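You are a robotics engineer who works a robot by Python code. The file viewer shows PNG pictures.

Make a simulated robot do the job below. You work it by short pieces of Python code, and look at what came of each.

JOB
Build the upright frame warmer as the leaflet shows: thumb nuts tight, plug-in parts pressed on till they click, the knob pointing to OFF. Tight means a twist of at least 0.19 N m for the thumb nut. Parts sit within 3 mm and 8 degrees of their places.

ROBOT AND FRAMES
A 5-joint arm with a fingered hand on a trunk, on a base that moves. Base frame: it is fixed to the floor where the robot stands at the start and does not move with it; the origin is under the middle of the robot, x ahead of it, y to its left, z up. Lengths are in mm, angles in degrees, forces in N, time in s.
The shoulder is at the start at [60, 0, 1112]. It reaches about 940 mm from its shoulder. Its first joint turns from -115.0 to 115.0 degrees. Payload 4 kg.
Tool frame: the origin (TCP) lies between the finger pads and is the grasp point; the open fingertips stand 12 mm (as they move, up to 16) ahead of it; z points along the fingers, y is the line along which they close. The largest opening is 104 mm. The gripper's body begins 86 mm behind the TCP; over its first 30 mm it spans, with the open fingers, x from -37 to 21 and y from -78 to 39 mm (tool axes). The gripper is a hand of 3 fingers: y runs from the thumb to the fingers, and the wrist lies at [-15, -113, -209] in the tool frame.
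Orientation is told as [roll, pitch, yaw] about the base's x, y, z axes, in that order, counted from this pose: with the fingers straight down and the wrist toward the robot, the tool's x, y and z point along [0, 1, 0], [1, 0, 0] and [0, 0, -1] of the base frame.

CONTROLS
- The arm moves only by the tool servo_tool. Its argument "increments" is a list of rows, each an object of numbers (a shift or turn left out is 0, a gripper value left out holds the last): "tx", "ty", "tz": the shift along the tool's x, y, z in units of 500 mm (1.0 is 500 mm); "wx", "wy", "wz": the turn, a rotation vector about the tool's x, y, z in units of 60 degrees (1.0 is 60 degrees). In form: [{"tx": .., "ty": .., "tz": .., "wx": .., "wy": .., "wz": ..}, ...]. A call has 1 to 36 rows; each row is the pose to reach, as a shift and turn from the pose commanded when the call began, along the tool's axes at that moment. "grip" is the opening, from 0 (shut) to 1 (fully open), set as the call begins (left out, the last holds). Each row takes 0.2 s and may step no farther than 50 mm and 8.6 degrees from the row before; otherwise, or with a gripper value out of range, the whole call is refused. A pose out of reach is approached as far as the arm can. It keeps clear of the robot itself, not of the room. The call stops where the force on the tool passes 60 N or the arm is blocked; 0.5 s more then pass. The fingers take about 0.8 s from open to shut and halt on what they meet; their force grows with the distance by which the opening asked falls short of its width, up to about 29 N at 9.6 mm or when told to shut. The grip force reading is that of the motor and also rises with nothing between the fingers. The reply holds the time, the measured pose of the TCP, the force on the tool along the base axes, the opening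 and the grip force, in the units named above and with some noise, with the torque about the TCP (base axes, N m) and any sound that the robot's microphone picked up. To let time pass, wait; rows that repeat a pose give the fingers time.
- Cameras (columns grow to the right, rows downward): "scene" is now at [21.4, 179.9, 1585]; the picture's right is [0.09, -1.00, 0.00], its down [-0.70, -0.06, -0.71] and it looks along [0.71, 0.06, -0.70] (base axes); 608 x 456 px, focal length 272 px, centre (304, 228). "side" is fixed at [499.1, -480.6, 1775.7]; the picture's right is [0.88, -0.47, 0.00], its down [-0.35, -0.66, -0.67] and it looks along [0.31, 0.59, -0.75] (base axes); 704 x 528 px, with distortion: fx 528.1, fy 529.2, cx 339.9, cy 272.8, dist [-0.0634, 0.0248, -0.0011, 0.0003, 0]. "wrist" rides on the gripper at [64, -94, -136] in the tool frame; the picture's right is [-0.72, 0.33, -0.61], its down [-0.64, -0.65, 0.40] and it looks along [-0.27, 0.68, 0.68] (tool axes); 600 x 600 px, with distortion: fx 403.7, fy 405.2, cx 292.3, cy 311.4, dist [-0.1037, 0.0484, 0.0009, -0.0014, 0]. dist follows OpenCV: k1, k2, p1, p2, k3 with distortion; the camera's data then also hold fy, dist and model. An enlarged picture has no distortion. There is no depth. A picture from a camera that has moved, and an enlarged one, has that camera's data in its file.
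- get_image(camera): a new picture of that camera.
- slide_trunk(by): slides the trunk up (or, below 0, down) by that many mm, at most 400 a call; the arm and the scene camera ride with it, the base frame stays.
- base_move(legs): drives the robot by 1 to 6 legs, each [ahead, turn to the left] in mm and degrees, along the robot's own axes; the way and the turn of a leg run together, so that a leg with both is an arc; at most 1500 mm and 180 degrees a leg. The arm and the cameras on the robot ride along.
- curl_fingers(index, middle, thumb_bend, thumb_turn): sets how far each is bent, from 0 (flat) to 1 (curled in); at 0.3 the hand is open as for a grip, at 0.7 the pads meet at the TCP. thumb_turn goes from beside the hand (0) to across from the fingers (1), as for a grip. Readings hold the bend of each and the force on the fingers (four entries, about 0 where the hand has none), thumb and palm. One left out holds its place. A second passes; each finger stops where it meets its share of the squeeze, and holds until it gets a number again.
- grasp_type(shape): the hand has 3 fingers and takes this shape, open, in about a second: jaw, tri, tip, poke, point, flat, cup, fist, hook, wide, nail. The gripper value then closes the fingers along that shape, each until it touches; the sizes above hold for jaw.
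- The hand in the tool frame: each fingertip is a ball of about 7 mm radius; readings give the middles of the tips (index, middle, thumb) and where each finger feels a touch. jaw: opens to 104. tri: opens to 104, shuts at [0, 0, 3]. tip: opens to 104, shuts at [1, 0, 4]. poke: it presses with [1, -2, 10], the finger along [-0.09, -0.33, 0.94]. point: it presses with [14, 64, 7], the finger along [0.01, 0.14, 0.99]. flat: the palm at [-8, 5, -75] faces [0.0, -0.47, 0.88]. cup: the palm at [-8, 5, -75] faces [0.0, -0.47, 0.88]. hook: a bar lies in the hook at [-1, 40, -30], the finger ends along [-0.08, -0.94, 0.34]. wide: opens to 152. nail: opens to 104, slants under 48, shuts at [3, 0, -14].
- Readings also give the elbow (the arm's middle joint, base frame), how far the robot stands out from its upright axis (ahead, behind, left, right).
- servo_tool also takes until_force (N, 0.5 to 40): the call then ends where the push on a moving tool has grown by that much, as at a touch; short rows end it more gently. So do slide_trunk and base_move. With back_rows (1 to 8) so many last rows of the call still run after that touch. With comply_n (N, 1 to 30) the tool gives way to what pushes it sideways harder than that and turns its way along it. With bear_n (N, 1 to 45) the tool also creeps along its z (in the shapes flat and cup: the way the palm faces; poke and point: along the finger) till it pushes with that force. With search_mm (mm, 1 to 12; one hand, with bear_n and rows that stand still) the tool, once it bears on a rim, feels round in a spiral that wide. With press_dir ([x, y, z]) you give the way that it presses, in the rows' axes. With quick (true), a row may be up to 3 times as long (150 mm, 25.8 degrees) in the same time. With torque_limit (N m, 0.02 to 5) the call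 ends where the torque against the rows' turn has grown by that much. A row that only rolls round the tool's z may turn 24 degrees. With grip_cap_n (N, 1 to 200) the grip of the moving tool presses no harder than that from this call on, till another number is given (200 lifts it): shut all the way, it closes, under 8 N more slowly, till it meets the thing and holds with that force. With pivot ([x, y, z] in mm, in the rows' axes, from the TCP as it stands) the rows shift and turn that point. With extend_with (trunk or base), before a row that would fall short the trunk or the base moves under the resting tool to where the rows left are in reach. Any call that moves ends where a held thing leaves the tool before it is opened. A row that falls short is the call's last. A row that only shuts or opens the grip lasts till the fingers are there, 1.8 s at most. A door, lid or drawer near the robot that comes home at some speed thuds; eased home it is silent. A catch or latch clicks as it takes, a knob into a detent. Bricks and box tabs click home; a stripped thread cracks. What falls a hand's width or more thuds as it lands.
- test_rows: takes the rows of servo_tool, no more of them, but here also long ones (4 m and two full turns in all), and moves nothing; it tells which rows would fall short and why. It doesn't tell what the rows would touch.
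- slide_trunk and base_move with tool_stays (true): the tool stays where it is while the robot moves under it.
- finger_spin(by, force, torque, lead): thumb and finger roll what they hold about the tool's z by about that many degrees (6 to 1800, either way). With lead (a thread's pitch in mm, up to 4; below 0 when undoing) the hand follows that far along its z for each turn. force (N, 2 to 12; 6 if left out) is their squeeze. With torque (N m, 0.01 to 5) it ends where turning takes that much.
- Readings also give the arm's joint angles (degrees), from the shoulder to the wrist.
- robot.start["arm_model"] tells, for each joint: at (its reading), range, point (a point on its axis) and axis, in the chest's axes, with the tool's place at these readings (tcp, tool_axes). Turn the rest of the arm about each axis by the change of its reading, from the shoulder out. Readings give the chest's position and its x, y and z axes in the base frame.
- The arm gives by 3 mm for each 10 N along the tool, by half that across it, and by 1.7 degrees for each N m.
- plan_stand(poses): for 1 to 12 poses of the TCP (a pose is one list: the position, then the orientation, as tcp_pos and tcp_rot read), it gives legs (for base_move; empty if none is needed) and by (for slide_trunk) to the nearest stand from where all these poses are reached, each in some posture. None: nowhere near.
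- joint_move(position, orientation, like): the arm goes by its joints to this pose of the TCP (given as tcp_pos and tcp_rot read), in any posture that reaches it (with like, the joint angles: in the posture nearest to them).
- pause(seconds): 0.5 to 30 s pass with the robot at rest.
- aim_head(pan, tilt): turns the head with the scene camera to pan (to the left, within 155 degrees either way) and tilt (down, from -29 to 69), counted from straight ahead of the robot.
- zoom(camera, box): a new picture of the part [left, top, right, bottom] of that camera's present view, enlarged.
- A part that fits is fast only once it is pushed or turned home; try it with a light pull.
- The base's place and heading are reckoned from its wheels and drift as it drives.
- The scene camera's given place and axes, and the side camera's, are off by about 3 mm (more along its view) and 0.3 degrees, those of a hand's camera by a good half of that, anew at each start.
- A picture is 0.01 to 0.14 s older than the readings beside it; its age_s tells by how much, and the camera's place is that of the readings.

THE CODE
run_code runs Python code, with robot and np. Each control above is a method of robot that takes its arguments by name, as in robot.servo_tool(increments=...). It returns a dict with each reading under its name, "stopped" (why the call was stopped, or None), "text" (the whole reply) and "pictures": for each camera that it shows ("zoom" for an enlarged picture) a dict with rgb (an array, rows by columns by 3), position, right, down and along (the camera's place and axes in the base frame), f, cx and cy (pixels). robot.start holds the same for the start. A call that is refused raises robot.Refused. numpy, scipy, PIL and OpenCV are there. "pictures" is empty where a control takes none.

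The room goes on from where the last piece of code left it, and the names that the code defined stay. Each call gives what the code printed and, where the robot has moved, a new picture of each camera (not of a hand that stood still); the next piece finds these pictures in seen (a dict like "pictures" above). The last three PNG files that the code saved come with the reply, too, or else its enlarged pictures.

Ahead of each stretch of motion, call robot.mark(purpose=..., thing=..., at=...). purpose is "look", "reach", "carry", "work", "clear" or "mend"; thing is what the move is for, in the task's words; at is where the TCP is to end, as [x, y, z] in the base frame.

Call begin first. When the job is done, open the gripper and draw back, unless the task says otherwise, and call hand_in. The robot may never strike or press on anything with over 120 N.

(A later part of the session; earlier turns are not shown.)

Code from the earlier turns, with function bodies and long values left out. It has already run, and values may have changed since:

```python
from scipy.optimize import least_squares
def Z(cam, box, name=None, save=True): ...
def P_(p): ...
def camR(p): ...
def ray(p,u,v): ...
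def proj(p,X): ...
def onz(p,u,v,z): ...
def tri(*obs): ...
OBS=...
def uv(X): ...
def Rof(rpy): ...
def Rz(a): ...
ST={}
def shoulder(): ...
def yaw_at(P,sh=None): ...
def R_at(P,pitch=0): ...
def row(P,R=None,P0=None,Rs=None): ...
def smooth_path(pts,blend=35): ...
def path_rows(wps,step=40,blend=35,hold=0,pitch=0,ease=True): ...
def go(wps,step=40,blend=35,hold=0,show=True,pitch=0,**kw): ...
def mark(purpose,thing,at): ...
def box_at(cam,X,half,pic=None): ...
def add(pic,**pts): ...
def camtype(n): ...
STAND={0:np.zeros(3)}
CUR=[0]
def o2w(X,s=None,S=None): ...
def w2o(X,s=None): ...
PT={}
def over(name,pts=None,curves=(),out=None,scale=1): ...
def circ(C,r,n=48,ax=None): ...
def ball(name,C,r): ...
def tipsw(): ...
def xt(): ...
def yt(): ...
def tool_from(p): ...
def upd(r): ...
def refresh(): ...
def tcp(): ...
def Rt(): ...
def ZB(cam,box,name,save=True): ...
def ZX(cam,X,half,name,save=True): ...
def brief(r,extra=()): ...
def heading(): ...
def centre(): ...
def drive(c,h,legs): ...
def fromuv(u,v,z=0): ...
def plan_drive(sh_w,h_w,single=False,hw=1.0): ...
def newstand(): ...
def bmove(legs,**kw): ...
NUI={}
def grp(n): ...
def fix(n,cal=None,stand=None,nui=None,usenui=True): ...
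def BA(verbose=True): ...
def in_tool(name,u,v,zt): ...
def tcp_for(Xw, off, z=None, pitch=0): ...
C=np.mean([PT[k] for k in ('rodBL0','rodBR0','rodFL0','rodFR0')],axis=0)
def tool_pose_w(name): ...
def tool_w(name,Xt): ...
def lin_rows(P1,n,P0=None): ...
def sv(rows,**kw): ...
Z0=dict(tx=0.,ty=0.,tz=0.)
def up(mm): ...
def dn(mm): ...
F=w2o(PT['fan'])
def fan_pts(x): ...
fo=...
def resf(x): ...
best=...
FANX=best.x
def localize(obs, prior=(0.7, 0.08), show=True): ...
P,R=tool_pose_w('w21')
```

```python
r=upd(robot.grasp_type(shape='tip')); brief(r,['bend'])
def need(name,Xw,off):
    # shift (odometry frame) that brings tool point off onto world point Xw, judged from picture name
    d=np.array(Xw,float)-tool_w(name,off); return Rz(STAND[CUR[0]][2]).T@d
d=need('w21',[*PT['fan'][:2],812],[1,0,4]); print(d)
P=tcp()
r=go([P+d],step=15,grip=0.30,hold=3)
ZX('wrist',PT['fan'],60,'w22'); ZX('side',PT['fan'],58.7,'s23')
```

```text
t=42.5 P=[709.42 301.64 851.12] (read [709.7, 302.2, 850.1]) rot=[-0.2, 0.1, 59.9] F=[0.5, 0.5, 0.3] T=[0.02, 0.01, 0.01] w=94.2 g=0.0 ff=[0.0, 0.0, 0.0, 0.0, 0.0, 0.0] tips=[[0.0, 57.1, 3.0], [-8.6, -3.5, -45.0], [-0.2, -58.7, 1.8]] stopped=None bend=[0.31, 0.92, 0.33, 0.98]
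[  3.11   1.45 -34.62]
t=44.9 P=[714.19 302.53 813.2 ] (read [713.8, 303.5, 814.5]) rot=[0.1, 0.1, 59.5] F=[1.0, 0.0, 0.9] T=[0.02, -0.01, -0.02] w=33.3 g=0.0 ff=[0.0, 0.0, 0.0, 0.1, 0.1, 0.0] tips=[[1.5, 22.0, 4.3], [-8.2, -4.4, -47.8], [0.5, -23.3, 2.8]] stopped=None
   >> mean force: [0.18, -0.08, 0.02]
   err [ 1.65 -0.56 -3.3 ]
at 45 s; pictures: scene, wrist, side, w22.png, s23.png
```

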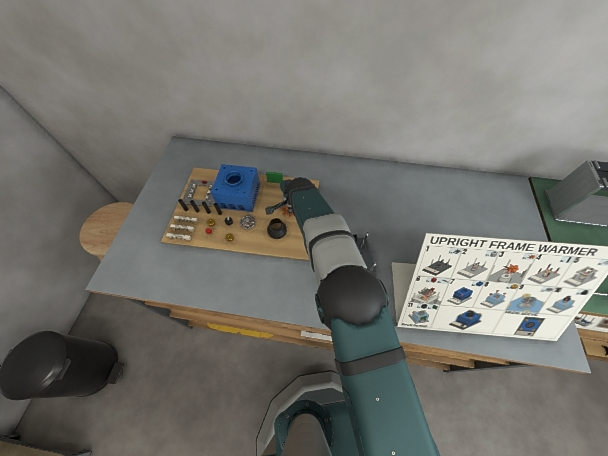

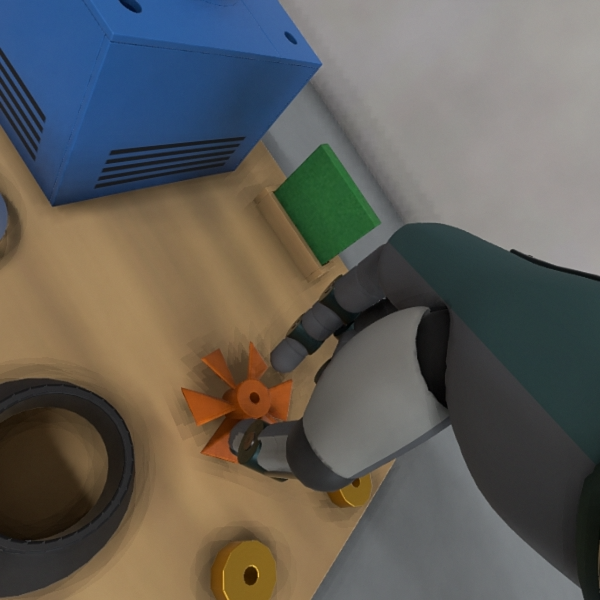

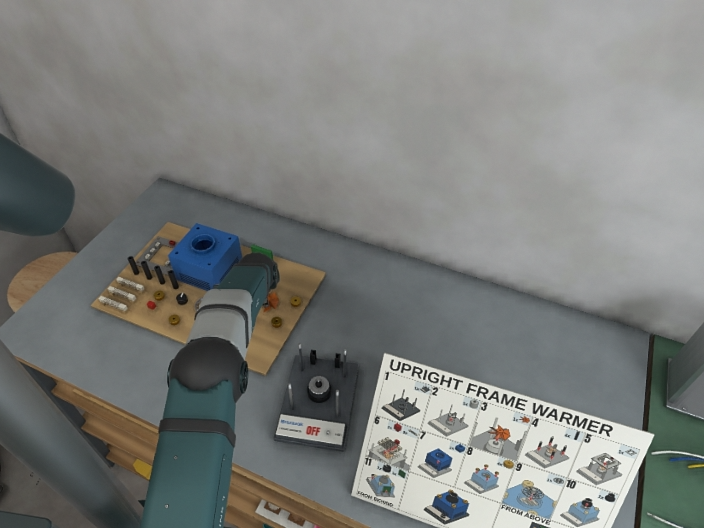

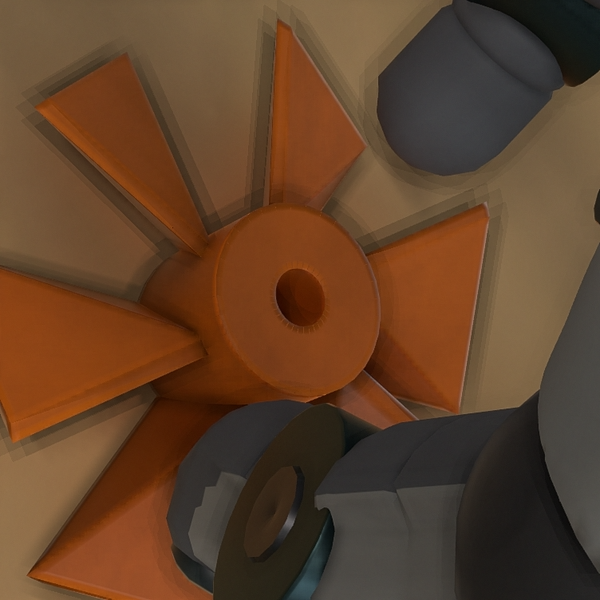

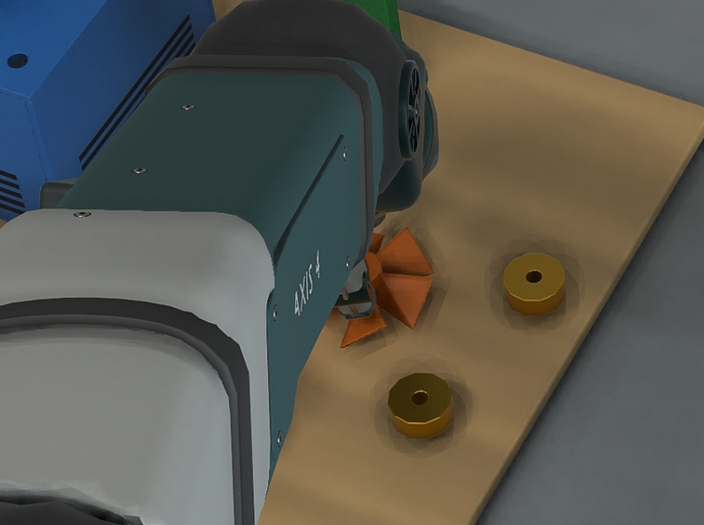

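```python
localize([('w22','fan',301,297)],show=True)
d=need('w22',[*PT['fan'][:2],798.0],[1,-0.5,3.7]); print(d)
P=tcp()
r=sv([row(P+[d[0],d[1],d[2]*f]) for f in (0.3,0.55,0.8,1.0)],grip=0.22,until_force=2.5)
ZX('wrist',PT['fan'],60,'w23')
```

```text
pose error [-0.27  0.7   0.02  0.02  0.01  0.02] px [-0.1  -0.26]
[ -1.57  -0.23 -11.53]
t=46.1 P=[711.94 302.58 808.74] (read [711.5, 303.7, 809.2]) rot=[0.1, 0.0, 59.6] F=[-0.2, -0.3, 2.4] T=[-0.04, -0.01, -0.02] w=18.4 g=5.3 ff=[2.0, 0.0, 0.1, 0.0, 1.8, 0.1] tips=[[1.3, 11.5, 4.0], [-9.0, -4.1, -53.3], [0.3, -14.2, 1.7]] stopped=stopped in row 4: the force on the tool changed by as much as was asked; the commanded pose now lies on the row's line, as far along as the tool got
   >> touch: [[0.8, 7.9, 6.1], -, [1.3, -9.1, 6.3]]
   >> stopped in row 4: the force on the tool changed by as much as was asked; the commanded pose now lies on the row's line, as far along as the tool got
at 46 s; pictures: scene, wrist, side, w23.png
```

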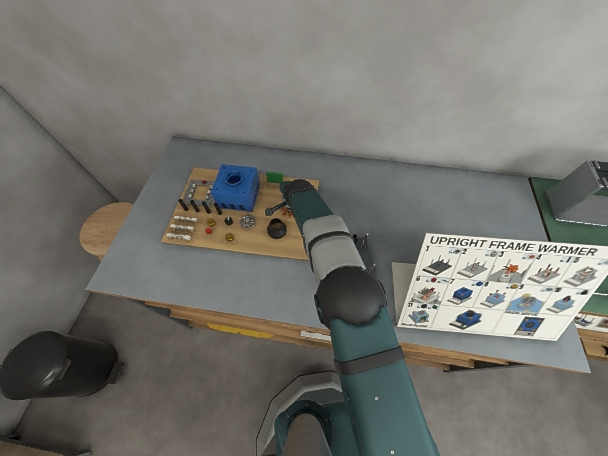

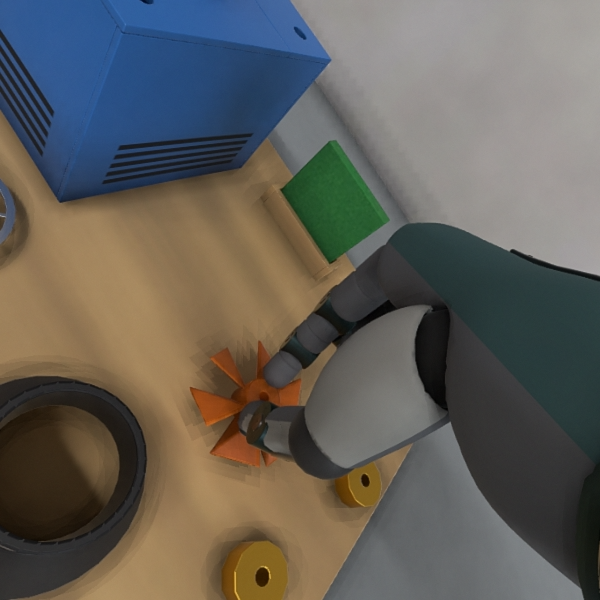

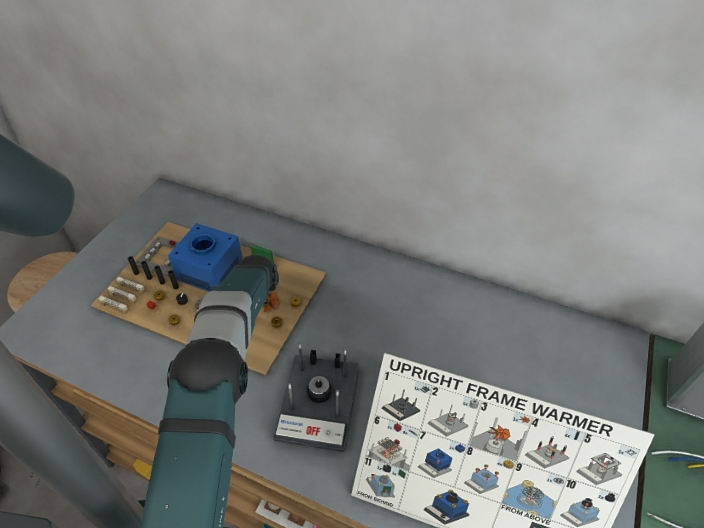

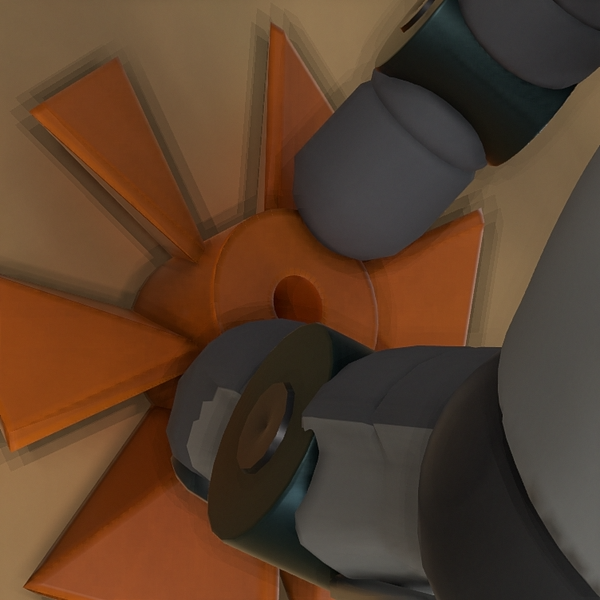

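```python
r=sv([Z0],grip=0.31)
r=sv([dn(2),dn(4),dn(5.5),dn(6.5)],until_force=2.5)
ZX('wrist',PT['fan'],60,'w24')
```

```text
t=47.5 P=[711.48 303.53 807.76] (read [712.2, 302.6, 807.3]) rot=[0.2, 0.1, 59.6] F=[-0.3, 0.3, 0.2] T=[0.01, 0.02, 0.0] w=32.5 g=0.1 ff=[0.1, 0.0, 0.0, 0.0, 0.0, 0.0] tips=[[-1.1, 23.8, 4.0], [-7.8, -4.6, -47.7], [0.1, -23.9, 3.2]] stopped=None
   >> mean force: [0.06, 0.13, 1.26]
t=48.6 P=[710.61 303.95 807.13] (read [711.2, 303.8, 806.3]) rot=[0.2, 0.1, 59.6] F=[-0.6, -0.7, 0.7] T=[-0.03, 0.04, 0.0] w=32.9 g=0.0 ff=[0.0, 0.0, 0.0, 0.0, 0.9, 0.0] tips=[[-1.1, 23.8, 4.0], [-8.1, -4.8, -47.4], [0.1, -23.9, 3.2]] stopped=stopped in row 3: the force on the tool changed by as much as was asked; the commanded pose now lies on the row's line, as far along as the tool got
   >> touch: [-, -, [-4.6, -26.4, 11.7]]
   >> stopped in row 3: the force on the tool changed by as much as was asked; the commanded pose now lies on the row's line, as far along as the tool got
at 49 s; pictures: scene, wrist, side, w24.png
```

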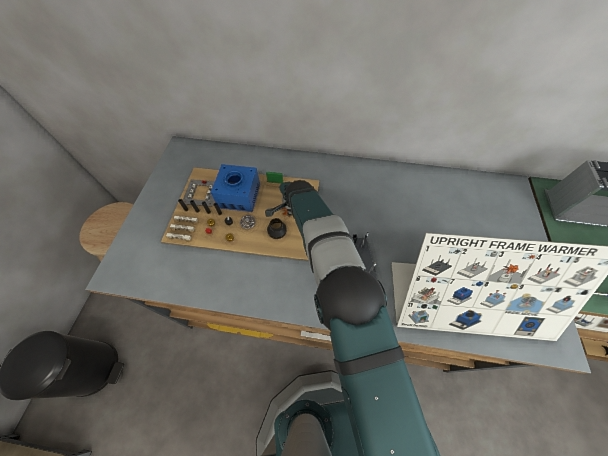

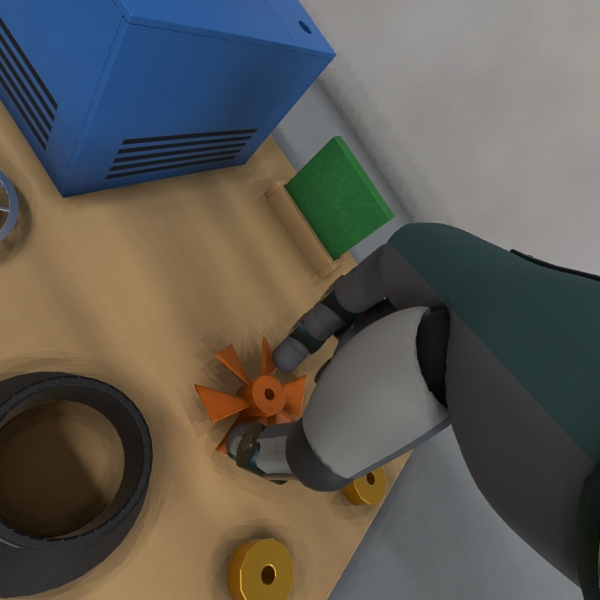

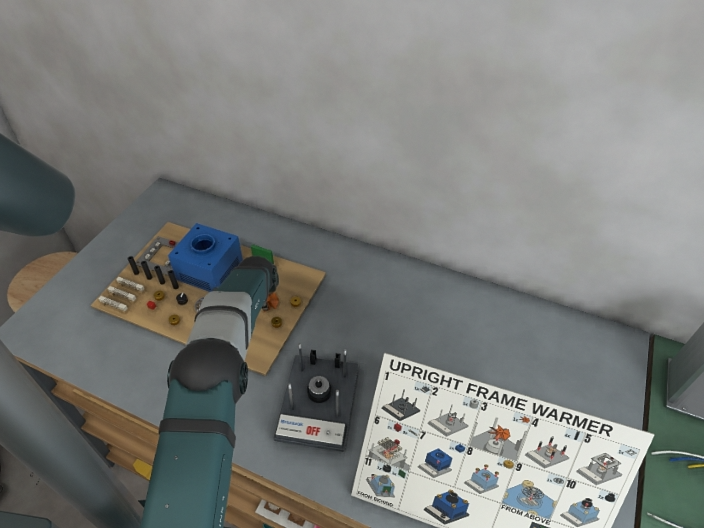

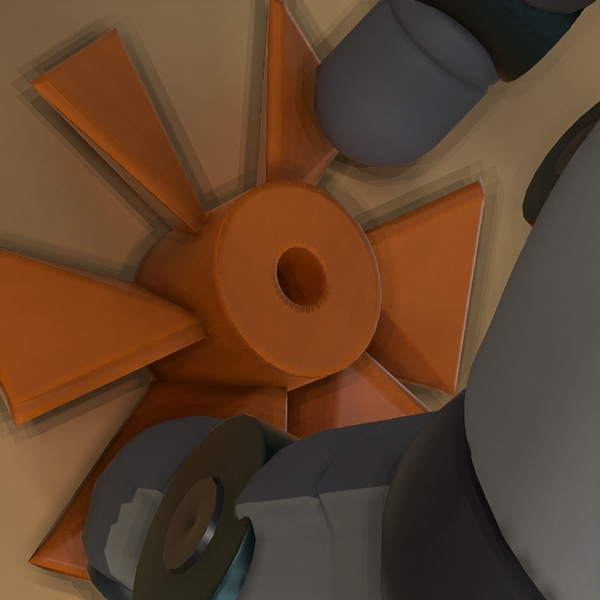

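```python
r=sv([Z0],grip=0.0,grip_cap_n=12)
ZX('wrist',PT['fan'],60,'w25')
```

```text
t=49.5 P=[710.56 302.22 807.39] (read [711.9, 302.8, 807.5]) rot=[0.2, 0.0, 59.6] F=[0.7, 0.5, 2.8] T=[-0.01, 0.0, -0.02] w=13.0 g=0.1 ff=[2.3, 0.0, 0.0, 0.0, 1.9, 0.0] tips=[[-0.3, 15.6, 5.4], [-8.1, -4.8, -47.4], [0.8, -16.8, 2.7]] stopped=None
   >> mean force: [-0.02, -0.01, 0.95]
   >> touch: [[1.6, 15.0, 10.9], -, [-0.4, -15.9, 9.5]]
at 49 s; pictures: scene, wrist, side, w25.png
```

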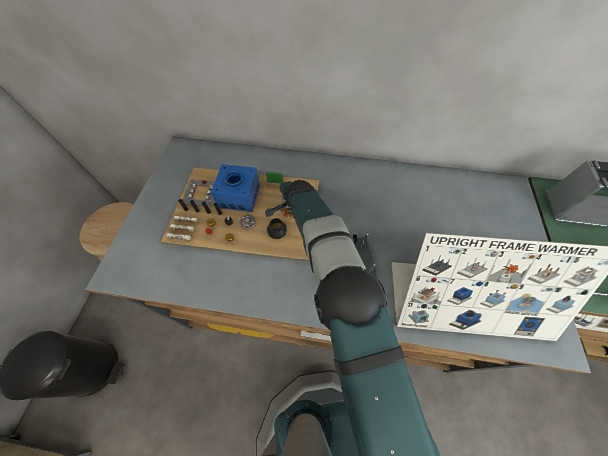

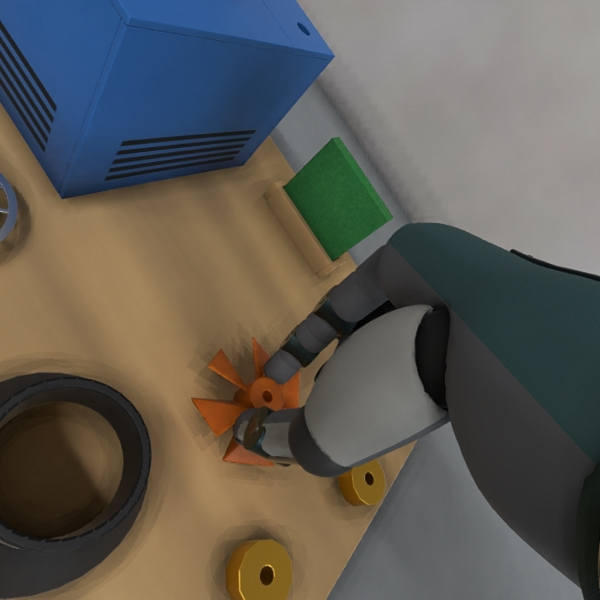

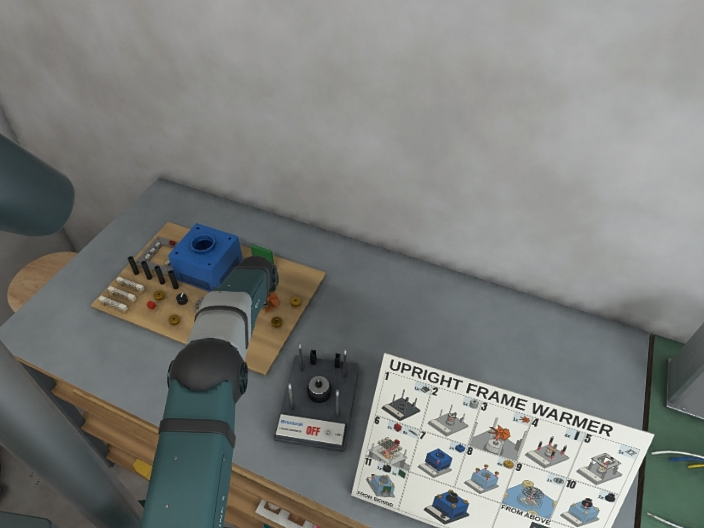

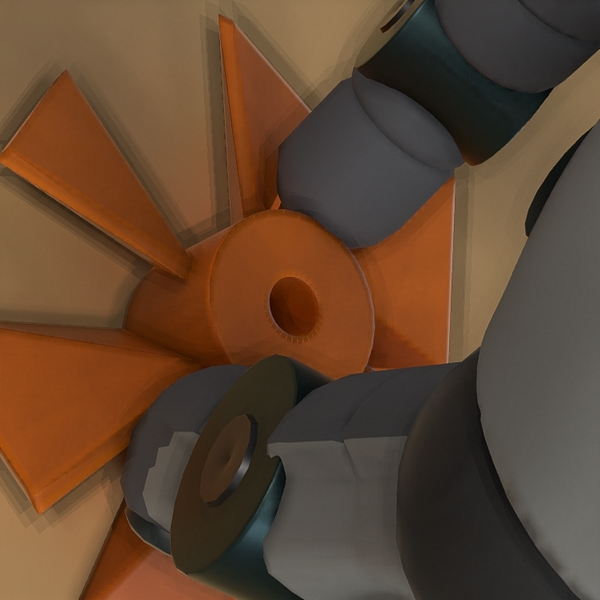

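```python
r=upd(robot.pause(seconds=0.5)); brief(r,['bend'])
ZX('wrist',PT['fan'],60,'w26')
```

```text
t=50.0 P=[710.16 301.88 807.62] (read [711.5, 302.6, 807.8]) rot=[0.2, -0.1, 59.6] F=[0.2, -0.6, 3.8] T=[-0.04, -0.04, -0.03] w=9.3 g=13.0 ff=[8.9, 0.0, 0.0, 0.1, 8.9, 0.0] tips=[[0.8, 11.8, 5.8], [-8.3, -3.9, -47.9], [0.0, -17.2, 2.7]] stopped=None bend=[0.65, 0.93, 0.65, 1.0]
   >> mean force: [0.37, 0.71, 2.63]
   >> touch: [[-0.1, 7.5, 6.8], -, [-2.8, -14.2, 8.4]]
at 50 s; pictures: scene, wrist, side, w26.png
```

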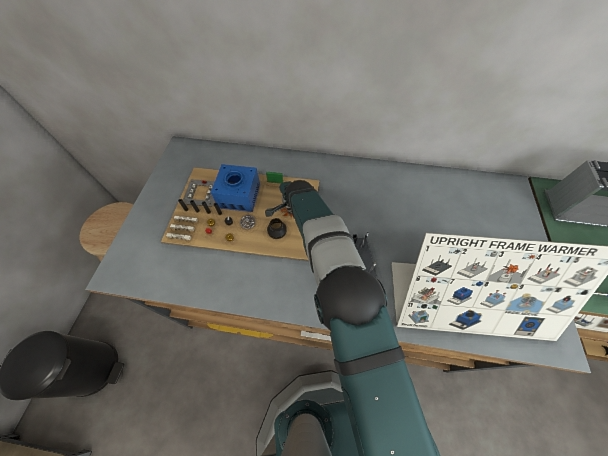

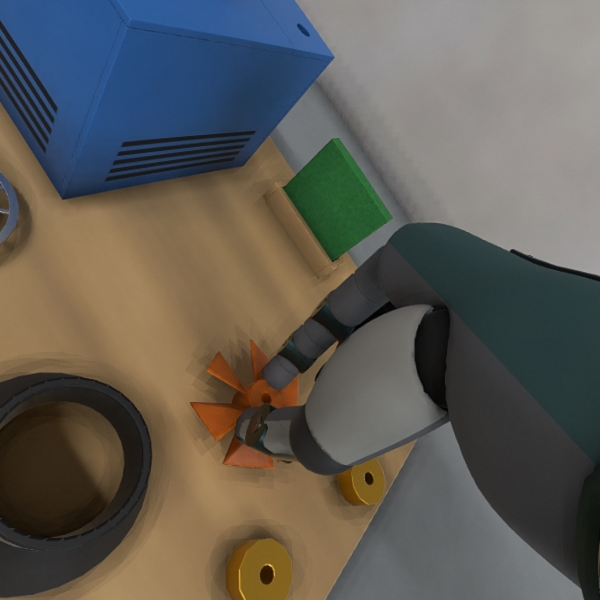

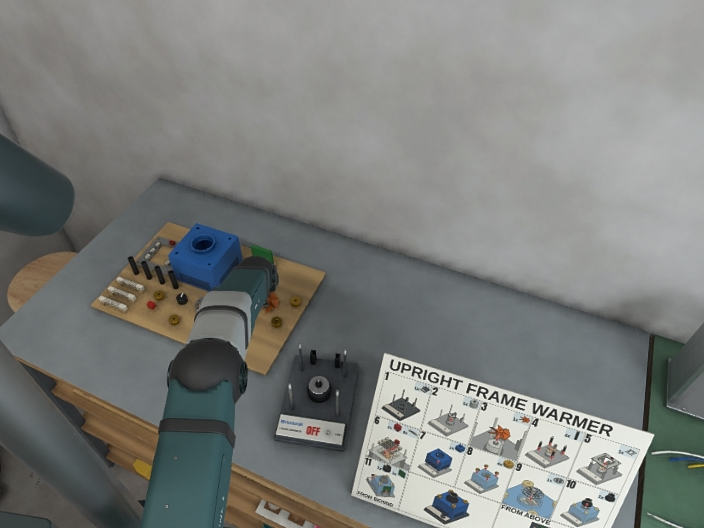

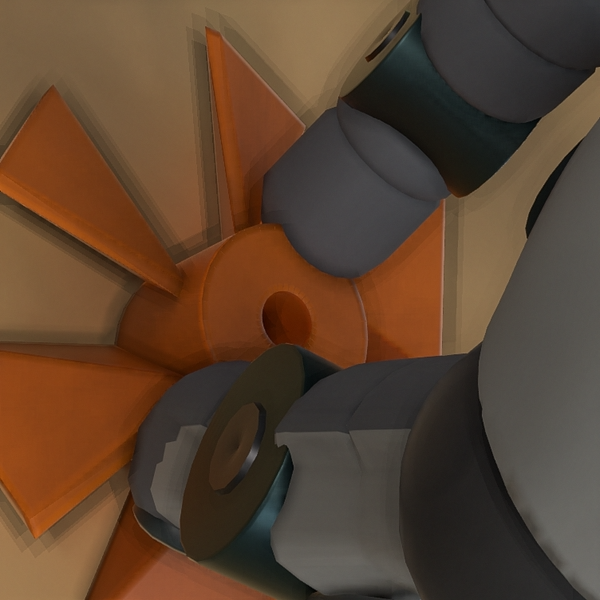

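```python
mark('carry','fan',[*w2o(C)[:2],835])
r=sv([up(4),up(10),up(18),up(18)])
ZB('wrist',[180,320,340,480],'w27'); ZX('side',PT['fan']+[0,0,15],58.7,'s27')
```

```text
t=51.4 P=[712.5  303.72 823.21] (read [712.0, 302.5, 823.5]) rot=[0.1, 0.0, 59.6] F=[0.2, -0.2, -0.1] T=[0.03, 0.0, -0.01] w=0.2 g=7.3 ff=[0.0, 0.0, 0.1, 0.1, 0.1, 0.0] tips=[[1.5, 4.8, 4.1], [-8.8, -3.1, -47.0], [0.4, -8.7, 3.5]] stopped=stopped in row 4: the held thing left the tool; the commanded pose is now the measured one
   >> stopped in row 4: the held thing left the tool; the commanded pose is now the measured one
at 51 s; pictures: scene, wrist, side, w27.png, s27.png
```

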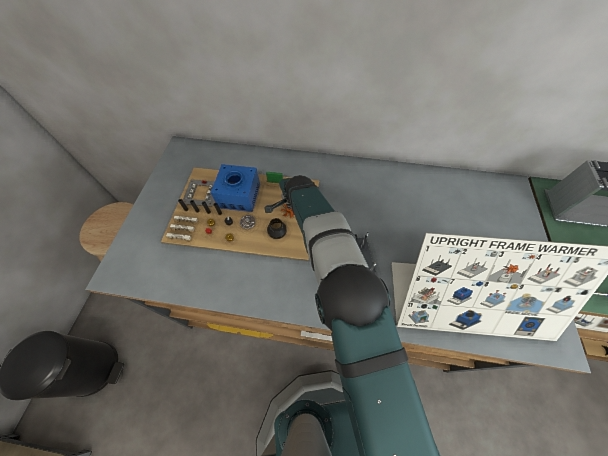

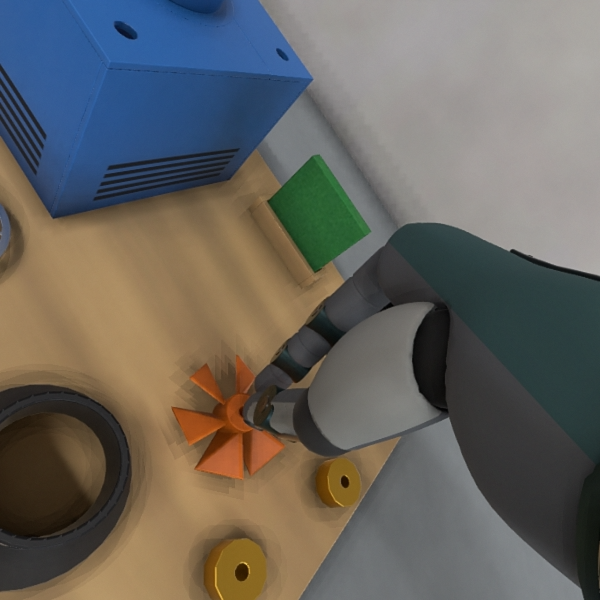

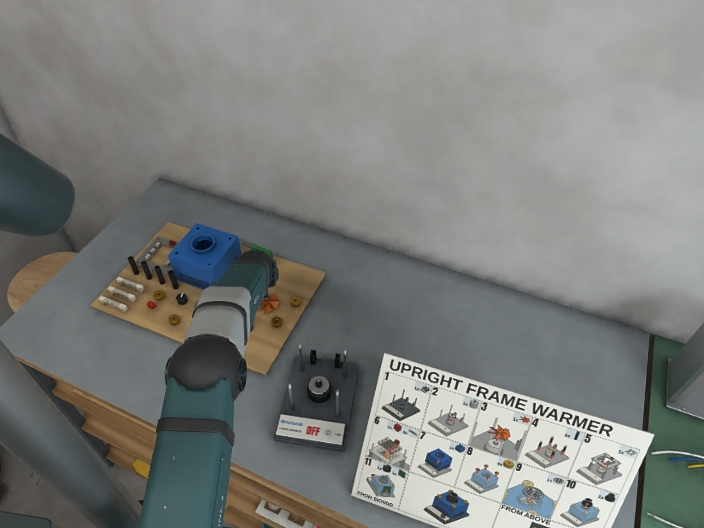

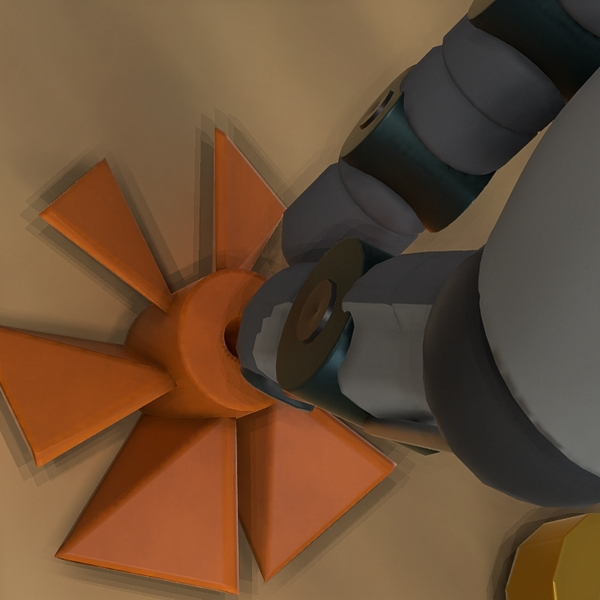

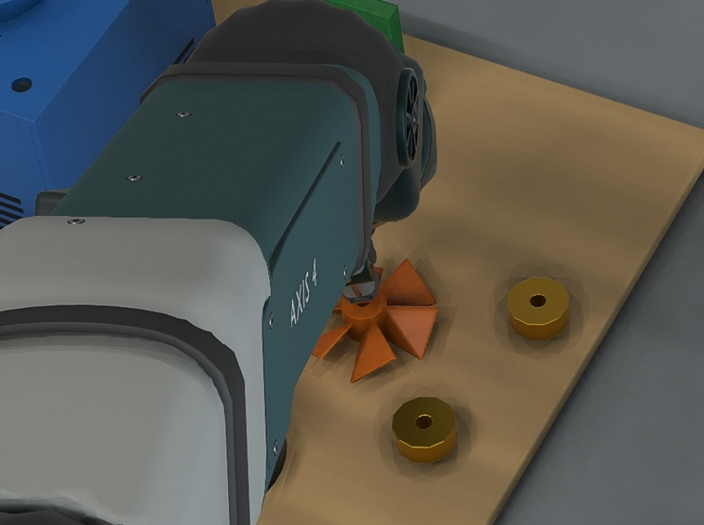

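```python
ZB('wrist',[190,440,370,600],'w28',False)
def fan_fit(n,o,x0=None):
    def f(x): return fan_pts([x[0],x[1],29.27,786.9,x[2],29.27,797.9,x[2]+38])
    def res(x):
        pp=proj(fix(n),f(x)); return np.concatenate([(pp-q)[np.argmin(np.linalg.norm(pp-q,axis=1))] for q in o])
    s=min((least_squares(res,[*(PT['fan'][:2] if x0 is None else x0),a]) for a in range(0,60,10)),key=lambda s:s.cost)
    return s.x,s.cost,f(s.x)
x,c,pts=fan_fit('w27',[(219,128),(104,159),(40,214),(38,465),(55,556),(237,594),(267,581),(395,465)])
print(x,c)
P,R=tool_pose_w('w27'); t=(pts-np.r_[x[:2],pts[0,2]])@R
print(np.c_[t,np.degrees(np.arctan2(t[:,0],t[:,1]))])
print('fan in tool',(np.r_[x[:2],802]-P)@R)
over('w27',pts=pts,curves=[circ([x[0],x[1],802],9)],out='a')
x1,c1,_=fan_fit('w21',[(324,27),(407,129),(507,184),(483,366),(509,441),(87,510),(70,398),(14,229),(103,110),(192,53)]); print(x1,c1)
for z in (800,801,802,803): print(z,onz(fix('w21'),328,271,z))
ZB('wrist',[240,300,340,400],'w29')
```

```text
[714.61 294.93  53.96] 7.56200445767334
[[  -3.08   29.11   -0.04   -6.05]
 [  23.67   17.22   -0.     53.95]
 [  26.75  -11.88    0.04  113.95]
 [   3.08  -29.11    0.04  173.95]
 [ -23.67  -17.22    0.   -126.05]
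 [ -26.75   11.88   -0.04  -66.05]
 [  15.5    24.82  -11.02   31.99]
 [  29.26   -1.01  -10.97   91.98]
 [  13.77  -25.85  -10.95  151.95]
 [ -15.48  -24.85  -10.98 -148.08]
 [ -29.24    0.98  -11.03  -88.08]
 [ -13.75   25.82  -11.05  -28.04]]
fan in tool [ 0.47 -5.59 21.22]
[715.85 298.51  49.51] 22.291509448516972
800 [716.72 299.08 800.  ]
801 [716.16 298.8  801.  ]
802 [715.6  298.52 802.  ]
803 [715.04 298.24 803.  ]
at 51 s; pictures: a.png, w29.png
```

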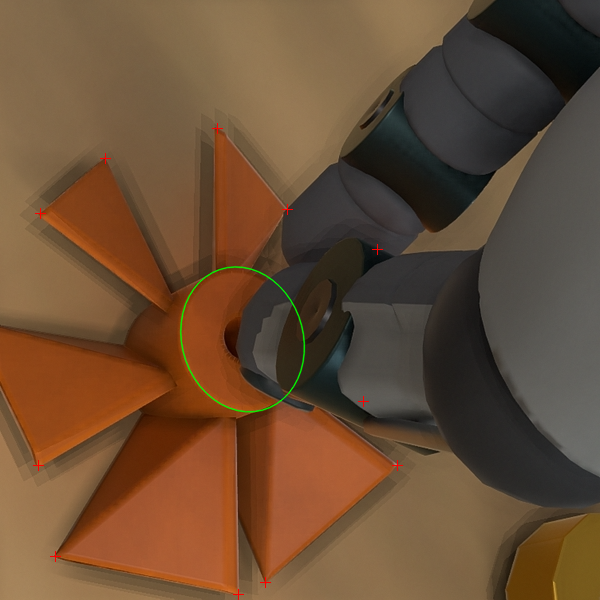

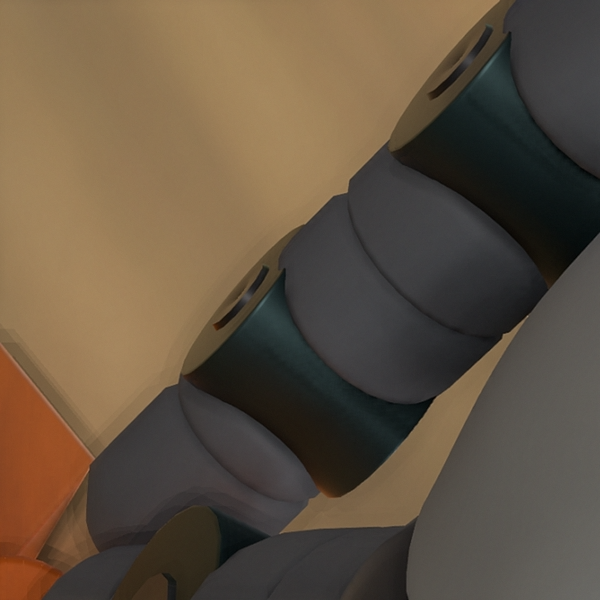

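```python
PT['fan']=np.array([x[0],x[1],801.7]); OBS.pop('fan',None); FANA=x[2]
mark('mend','fan',w2o(PT['fan']))
r=upd(robot.grasp_type(shape='nail')); brief(r,['bend'])
d=need('w27',[*PT['fan'][:2],802],[1.5,0,0]); P=tcp()
r=sv([row(P+[d[0],d[1],-3])]*5,grip=0.28)
r=upd(robot.pause(seconds=0.5)); brief(r,['bend'])
ZB('wrist',[200,300,360,460],'w30'); ZX('side',PT['fan']+[0,0,15],58.7,'s30'); ZX('scene',PT['fan']+[0,0,15],50.7,'c30')
```

```text
t=52.3 P=[712.6  303.71 823.1 ] (read [712.0, 302.5, 823.4]) rot=[0.1, 0.0, 59.6] F=[0.0, 0.5, -0.4] T=[-0.01, 0.02, 0.02] w=93.8 g=0.1 ff=[0.0, 0.0, 0.1, 0.0, 0.0, 0.1] tips=[[-0.3, 54.6, 3.3], [-9.0, -3.0, -47.7], [-0.2, -56.7, 2.4]] stopped=None bend=[0.32, 0.93, 0.35, 0.98]
t=54.3 P=[711.47 297.04 820.3 ] (read [710.8, 297.0, 820.8]) rot=[0.1, 0.1, 59.5] F=[0.7, 0.2, -0.5] T=[0.0, 0.0, 0.02] w=33.4 g=4.8 ff=[0.1, 0.1, 0.1, 0.0, 0.1, 0.1] tips=[[2.3, 22.6, -13.5], [-7.5, -3.1, -46.9], [1.2, -24.3, -14.6]] stopped=None
   >> mean force: [0.02, -0.05, 0.08]
t=54.8 P=[711.47 297.04 820.3 ] (read [710.8, 297.0, 820.8]) rot=[0.1, 0.1, 59.5] F=[0.0, 0.3, -0.2] T=[0.01, -0.03, -0.02] w=30.3 g=0.0 ff=[0.0, 0.0, 0.1, 0.0, 0.0, 0.1] tips=[[2.6, 21.2, -14.7], [-8.7, -4.2, -47.6], [1.3, -23.3, -15.2]] stopped=None bend=[0.71, 0.93, 0.5, 1.0]
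   >> mean force: [0.57, -0.12, 0.06]
at 55 s; pictures: scene, wrist, side, w30.png, s30.png, c30.png
```

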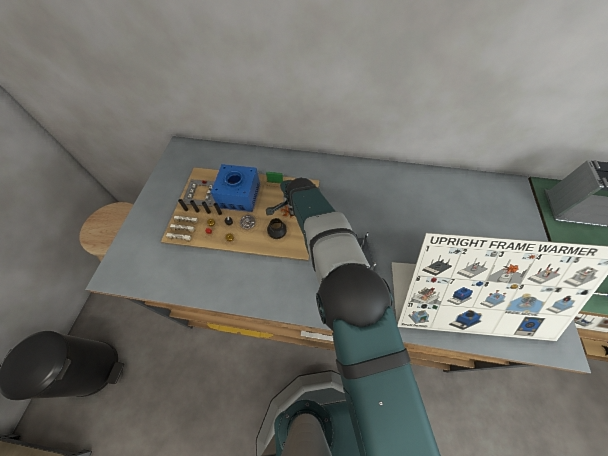

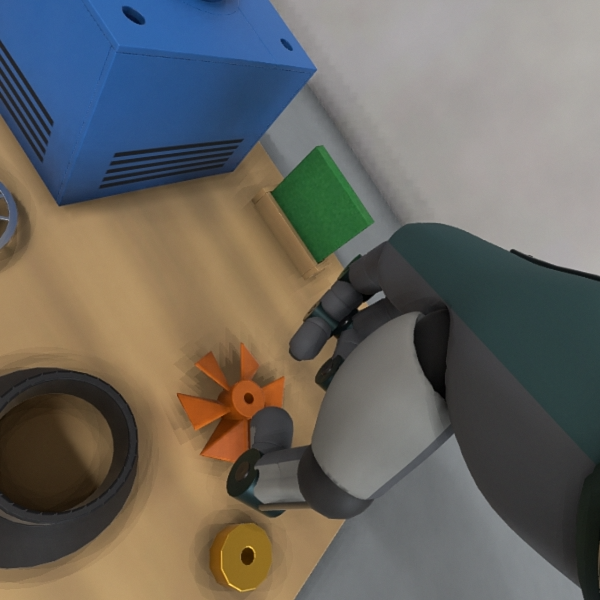

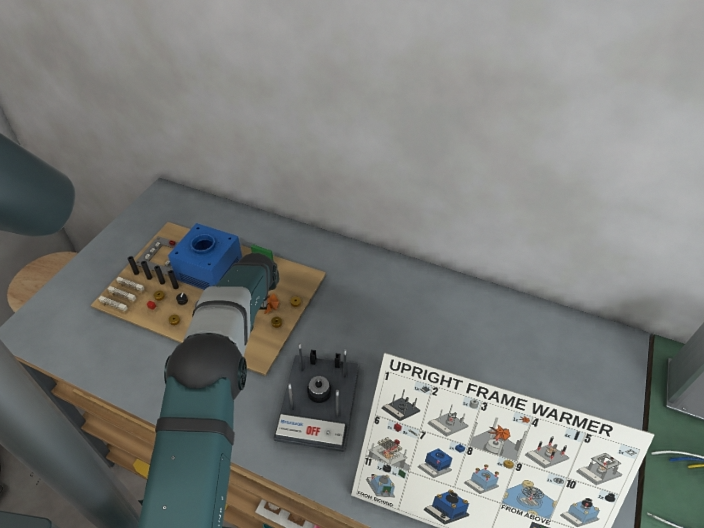

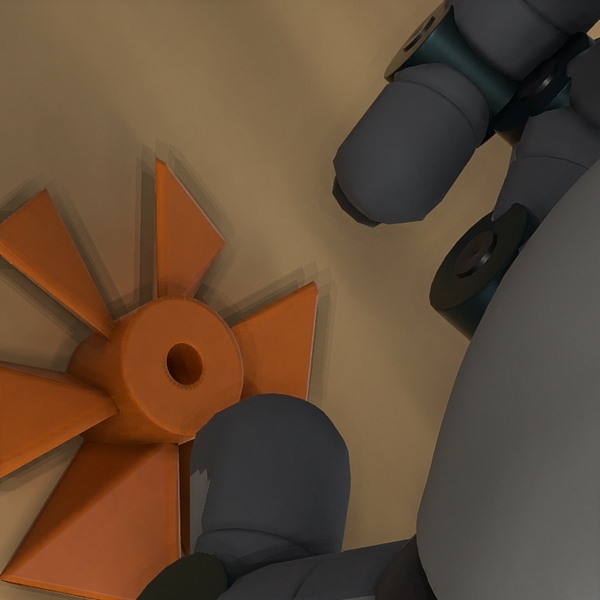

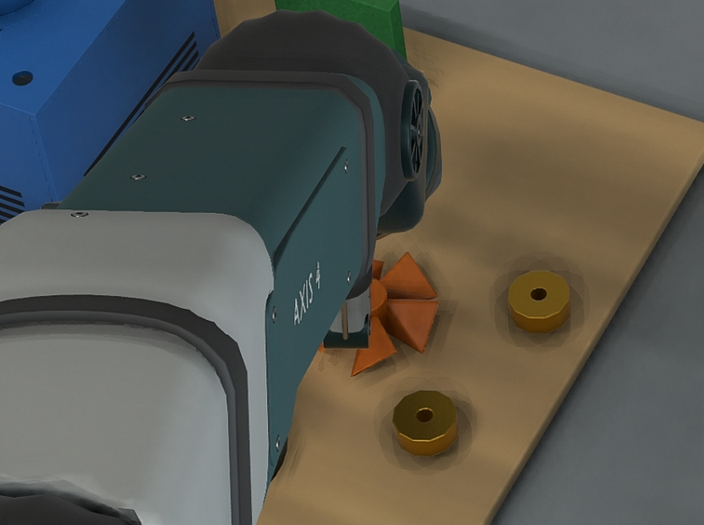

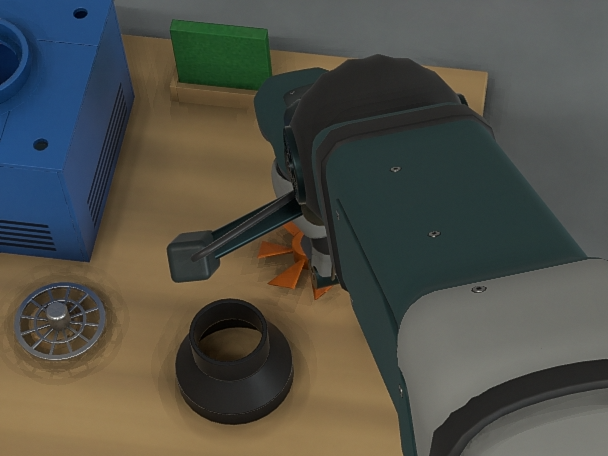

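```python
localize([('w30','fan',183,363)])
def on_cyl(n,u,v,c,rad):
    o,d=ray(fix(n),u,v); o2=o[:2]-c[:2]; a=d[:2]@d[:2]; b=2*o2@d[:2]; cc=o2@o2-rad**2
    t=(-b-np.sqrt(max(b*b-4*a*cc,0)))/2/a; return o+t*d
P,R=tool_pose_w('w30')
for uvp in ((117,412),(180,445),(113,337),(72,372),(84,443)):
    X=on_cyl('w30',*uvp,PT['fan'],9); t=(X-PT['fan'])@R; print(X[2],np.degrees(np.arctan2(t[0],t[1]))%60)
print('fan in tool',(PT['fan']-P)@R)
tp=np.array(ST['fingertips'])
over('w30',curves=[ball('w30',tool_w('w30',tp[i]),r_) for i,r_ in ((0,6),(2,7))]+[circ(PT['fan'],9)],out='a',scale=1.5)
for uvp in ((333,182),(345,212),(375,226)): print([in_tool('w30',*uvp,z) for z in (-8,-6)])
```

```text
pose error [ 0.04  0.67  0.23  0.02 -0.01  0.01] px [ 0.07 -0.36]
797.2701743533698 39.64810641943902
795.0248675893455 52.399229468664984
799.0631335983251 40.35593756839015
789.4949720251088 53.4457635073647
786.5542978840283 51.98391140558792
fan in tool [ 2.62  0.01 18.86]
[array([ 6.39, 15.62, -8.  ]), array([ 5.5 , 17.33, -6.  ])]
[array([ 3.33, 13.27, -8.  ]), array([ 2.39, 14.95, -6.  ])]
[array([-1.07, 14.64, -8.  ]), array([-2.08, 16.33, -6.  ])]
at 55 s; pictures: a.png
```

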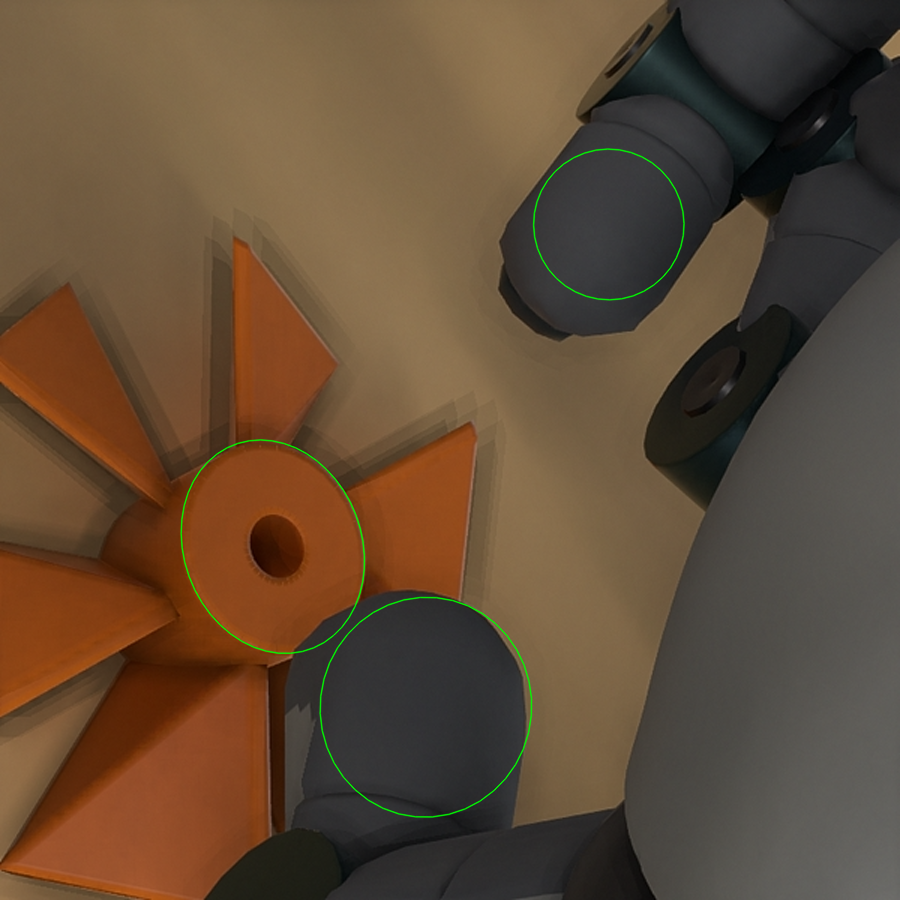

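```python
d=need('w30',PT['fan'],[2,-1,0]); P=tcp(); print(d)
r=sv([row(P+[d[0],d[1],-dz]) for dz in (7,14,19)],grip=0.24)
P=tcp()
r=sv([dn(z) for z in (3,5,7,9,11,13,15)],until_force=2)
ZB('wrist',[220,310,350,440],'w31')
```

```text
[ -0.05   1.17 -18.87]
t=55.8 P=[710.42 297.91 800.68] (read [710.8, 298.5, 801.6]) rot=[0.1, 0.2, 59.6] F=[1.3, -0.3, -0.8] T=[-0.01, 0.01, 0.01] w=25.5 g=0.2 ff=[0.0, 0.0, 0.0, 0.0, 0.0, 0.1] tips=[[2.9, 20.2, -14.1], [-8.7, -4.2, -47.6], [1.9, -20.4, -15.2]] stopped=None
t=58.0 P=[710.42 298.59 789.12] (read [711.4, 298.6, 788.6]) rot=[0.1, 0.1, 59.5] F=[-0.5, -0.7, 2.5] T=[0.02, -0.03, 0.0] w=24.8 g=0.1 ff=[1.2, 0.0, 0.0, 0.1, 0.8, 0.0] tips=[[2.9, 20.2, -14.1], [-8.7, -4.2, -47.6], [2.5, -20.6, -15.6]] stopped=stopped in row 7: the force on the tool changed by as much as was asked; the commanded pose now lies on the row's line, as far along as the tool got
   >> touch: [[6.1, 15.8, -5.2], -, [-0.2, -14.7, -6.4]]
   >> stopped in row 7: the force on the tool changed by as much as was asked; the commanded pose now lies on the row's line, as far along as the tool got
at 58 s; pictures: scene, wrist, side, w31.png
```

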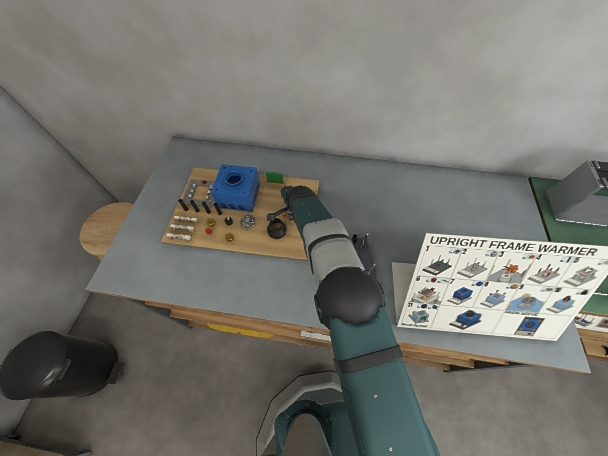

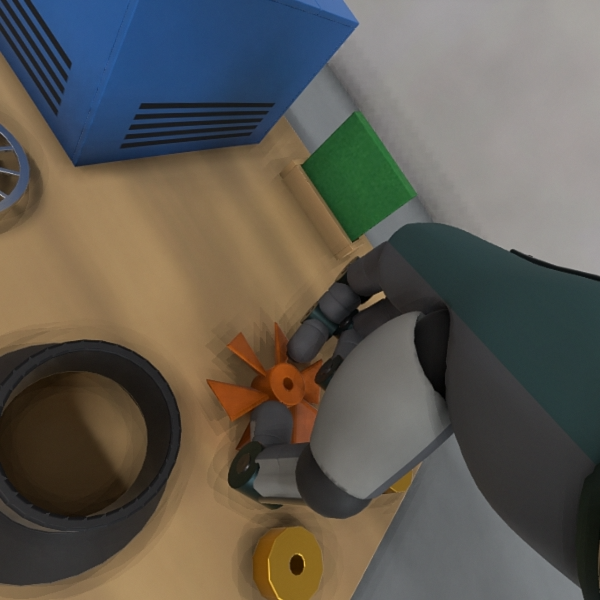

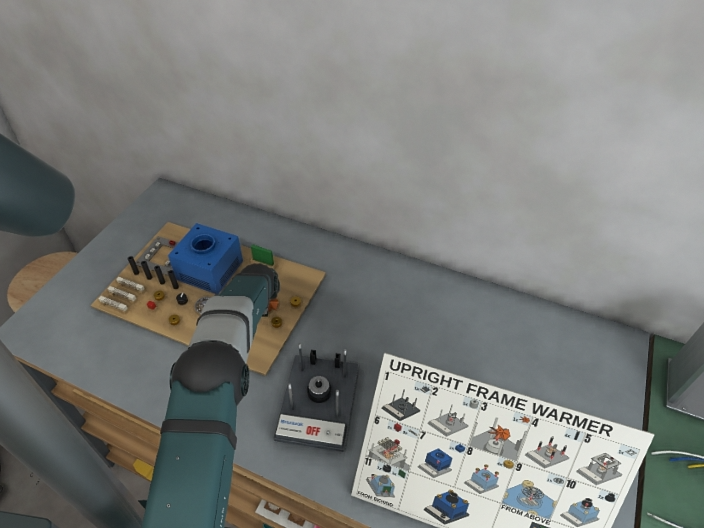

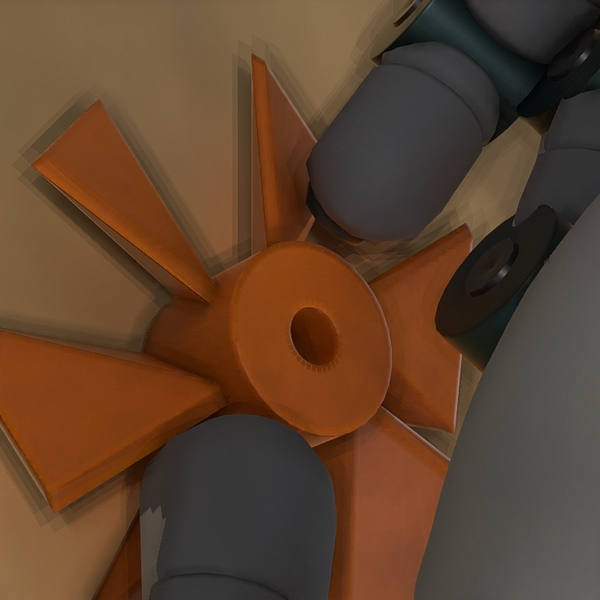

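```python
r=sv([Z0]*6,grip=0.0,grip_cap_n=7)
ZB('wrist',[220,310,350,440],'w32')
```

```text
t=59.5 P=[711.62 297.69 790.81] (read [712.2, 299.6, 791.2]) rot=[0.1, -0.2, 59.6] F=[2.3, 1.1, 5.0] T=[0.03, -0.07, 0.0] w=12.7 g=0.0 ff=[15.6, 0.1, 0.0, 0.0, 11.7, 0.0] tips=[[2.2, 11.6, -11.1], [-8.7, -4.2, -47.6], [3.5, -22.4, -12.9]] stopped=None
   >> mean force: [0.58, 0.44, 4.06]
   >> touch: [[1.8, 8.3, -5.5], -, [4.1, -17.1, -4.3]]
at 60 s; pictures: scene, wrist, side, w32.png
```

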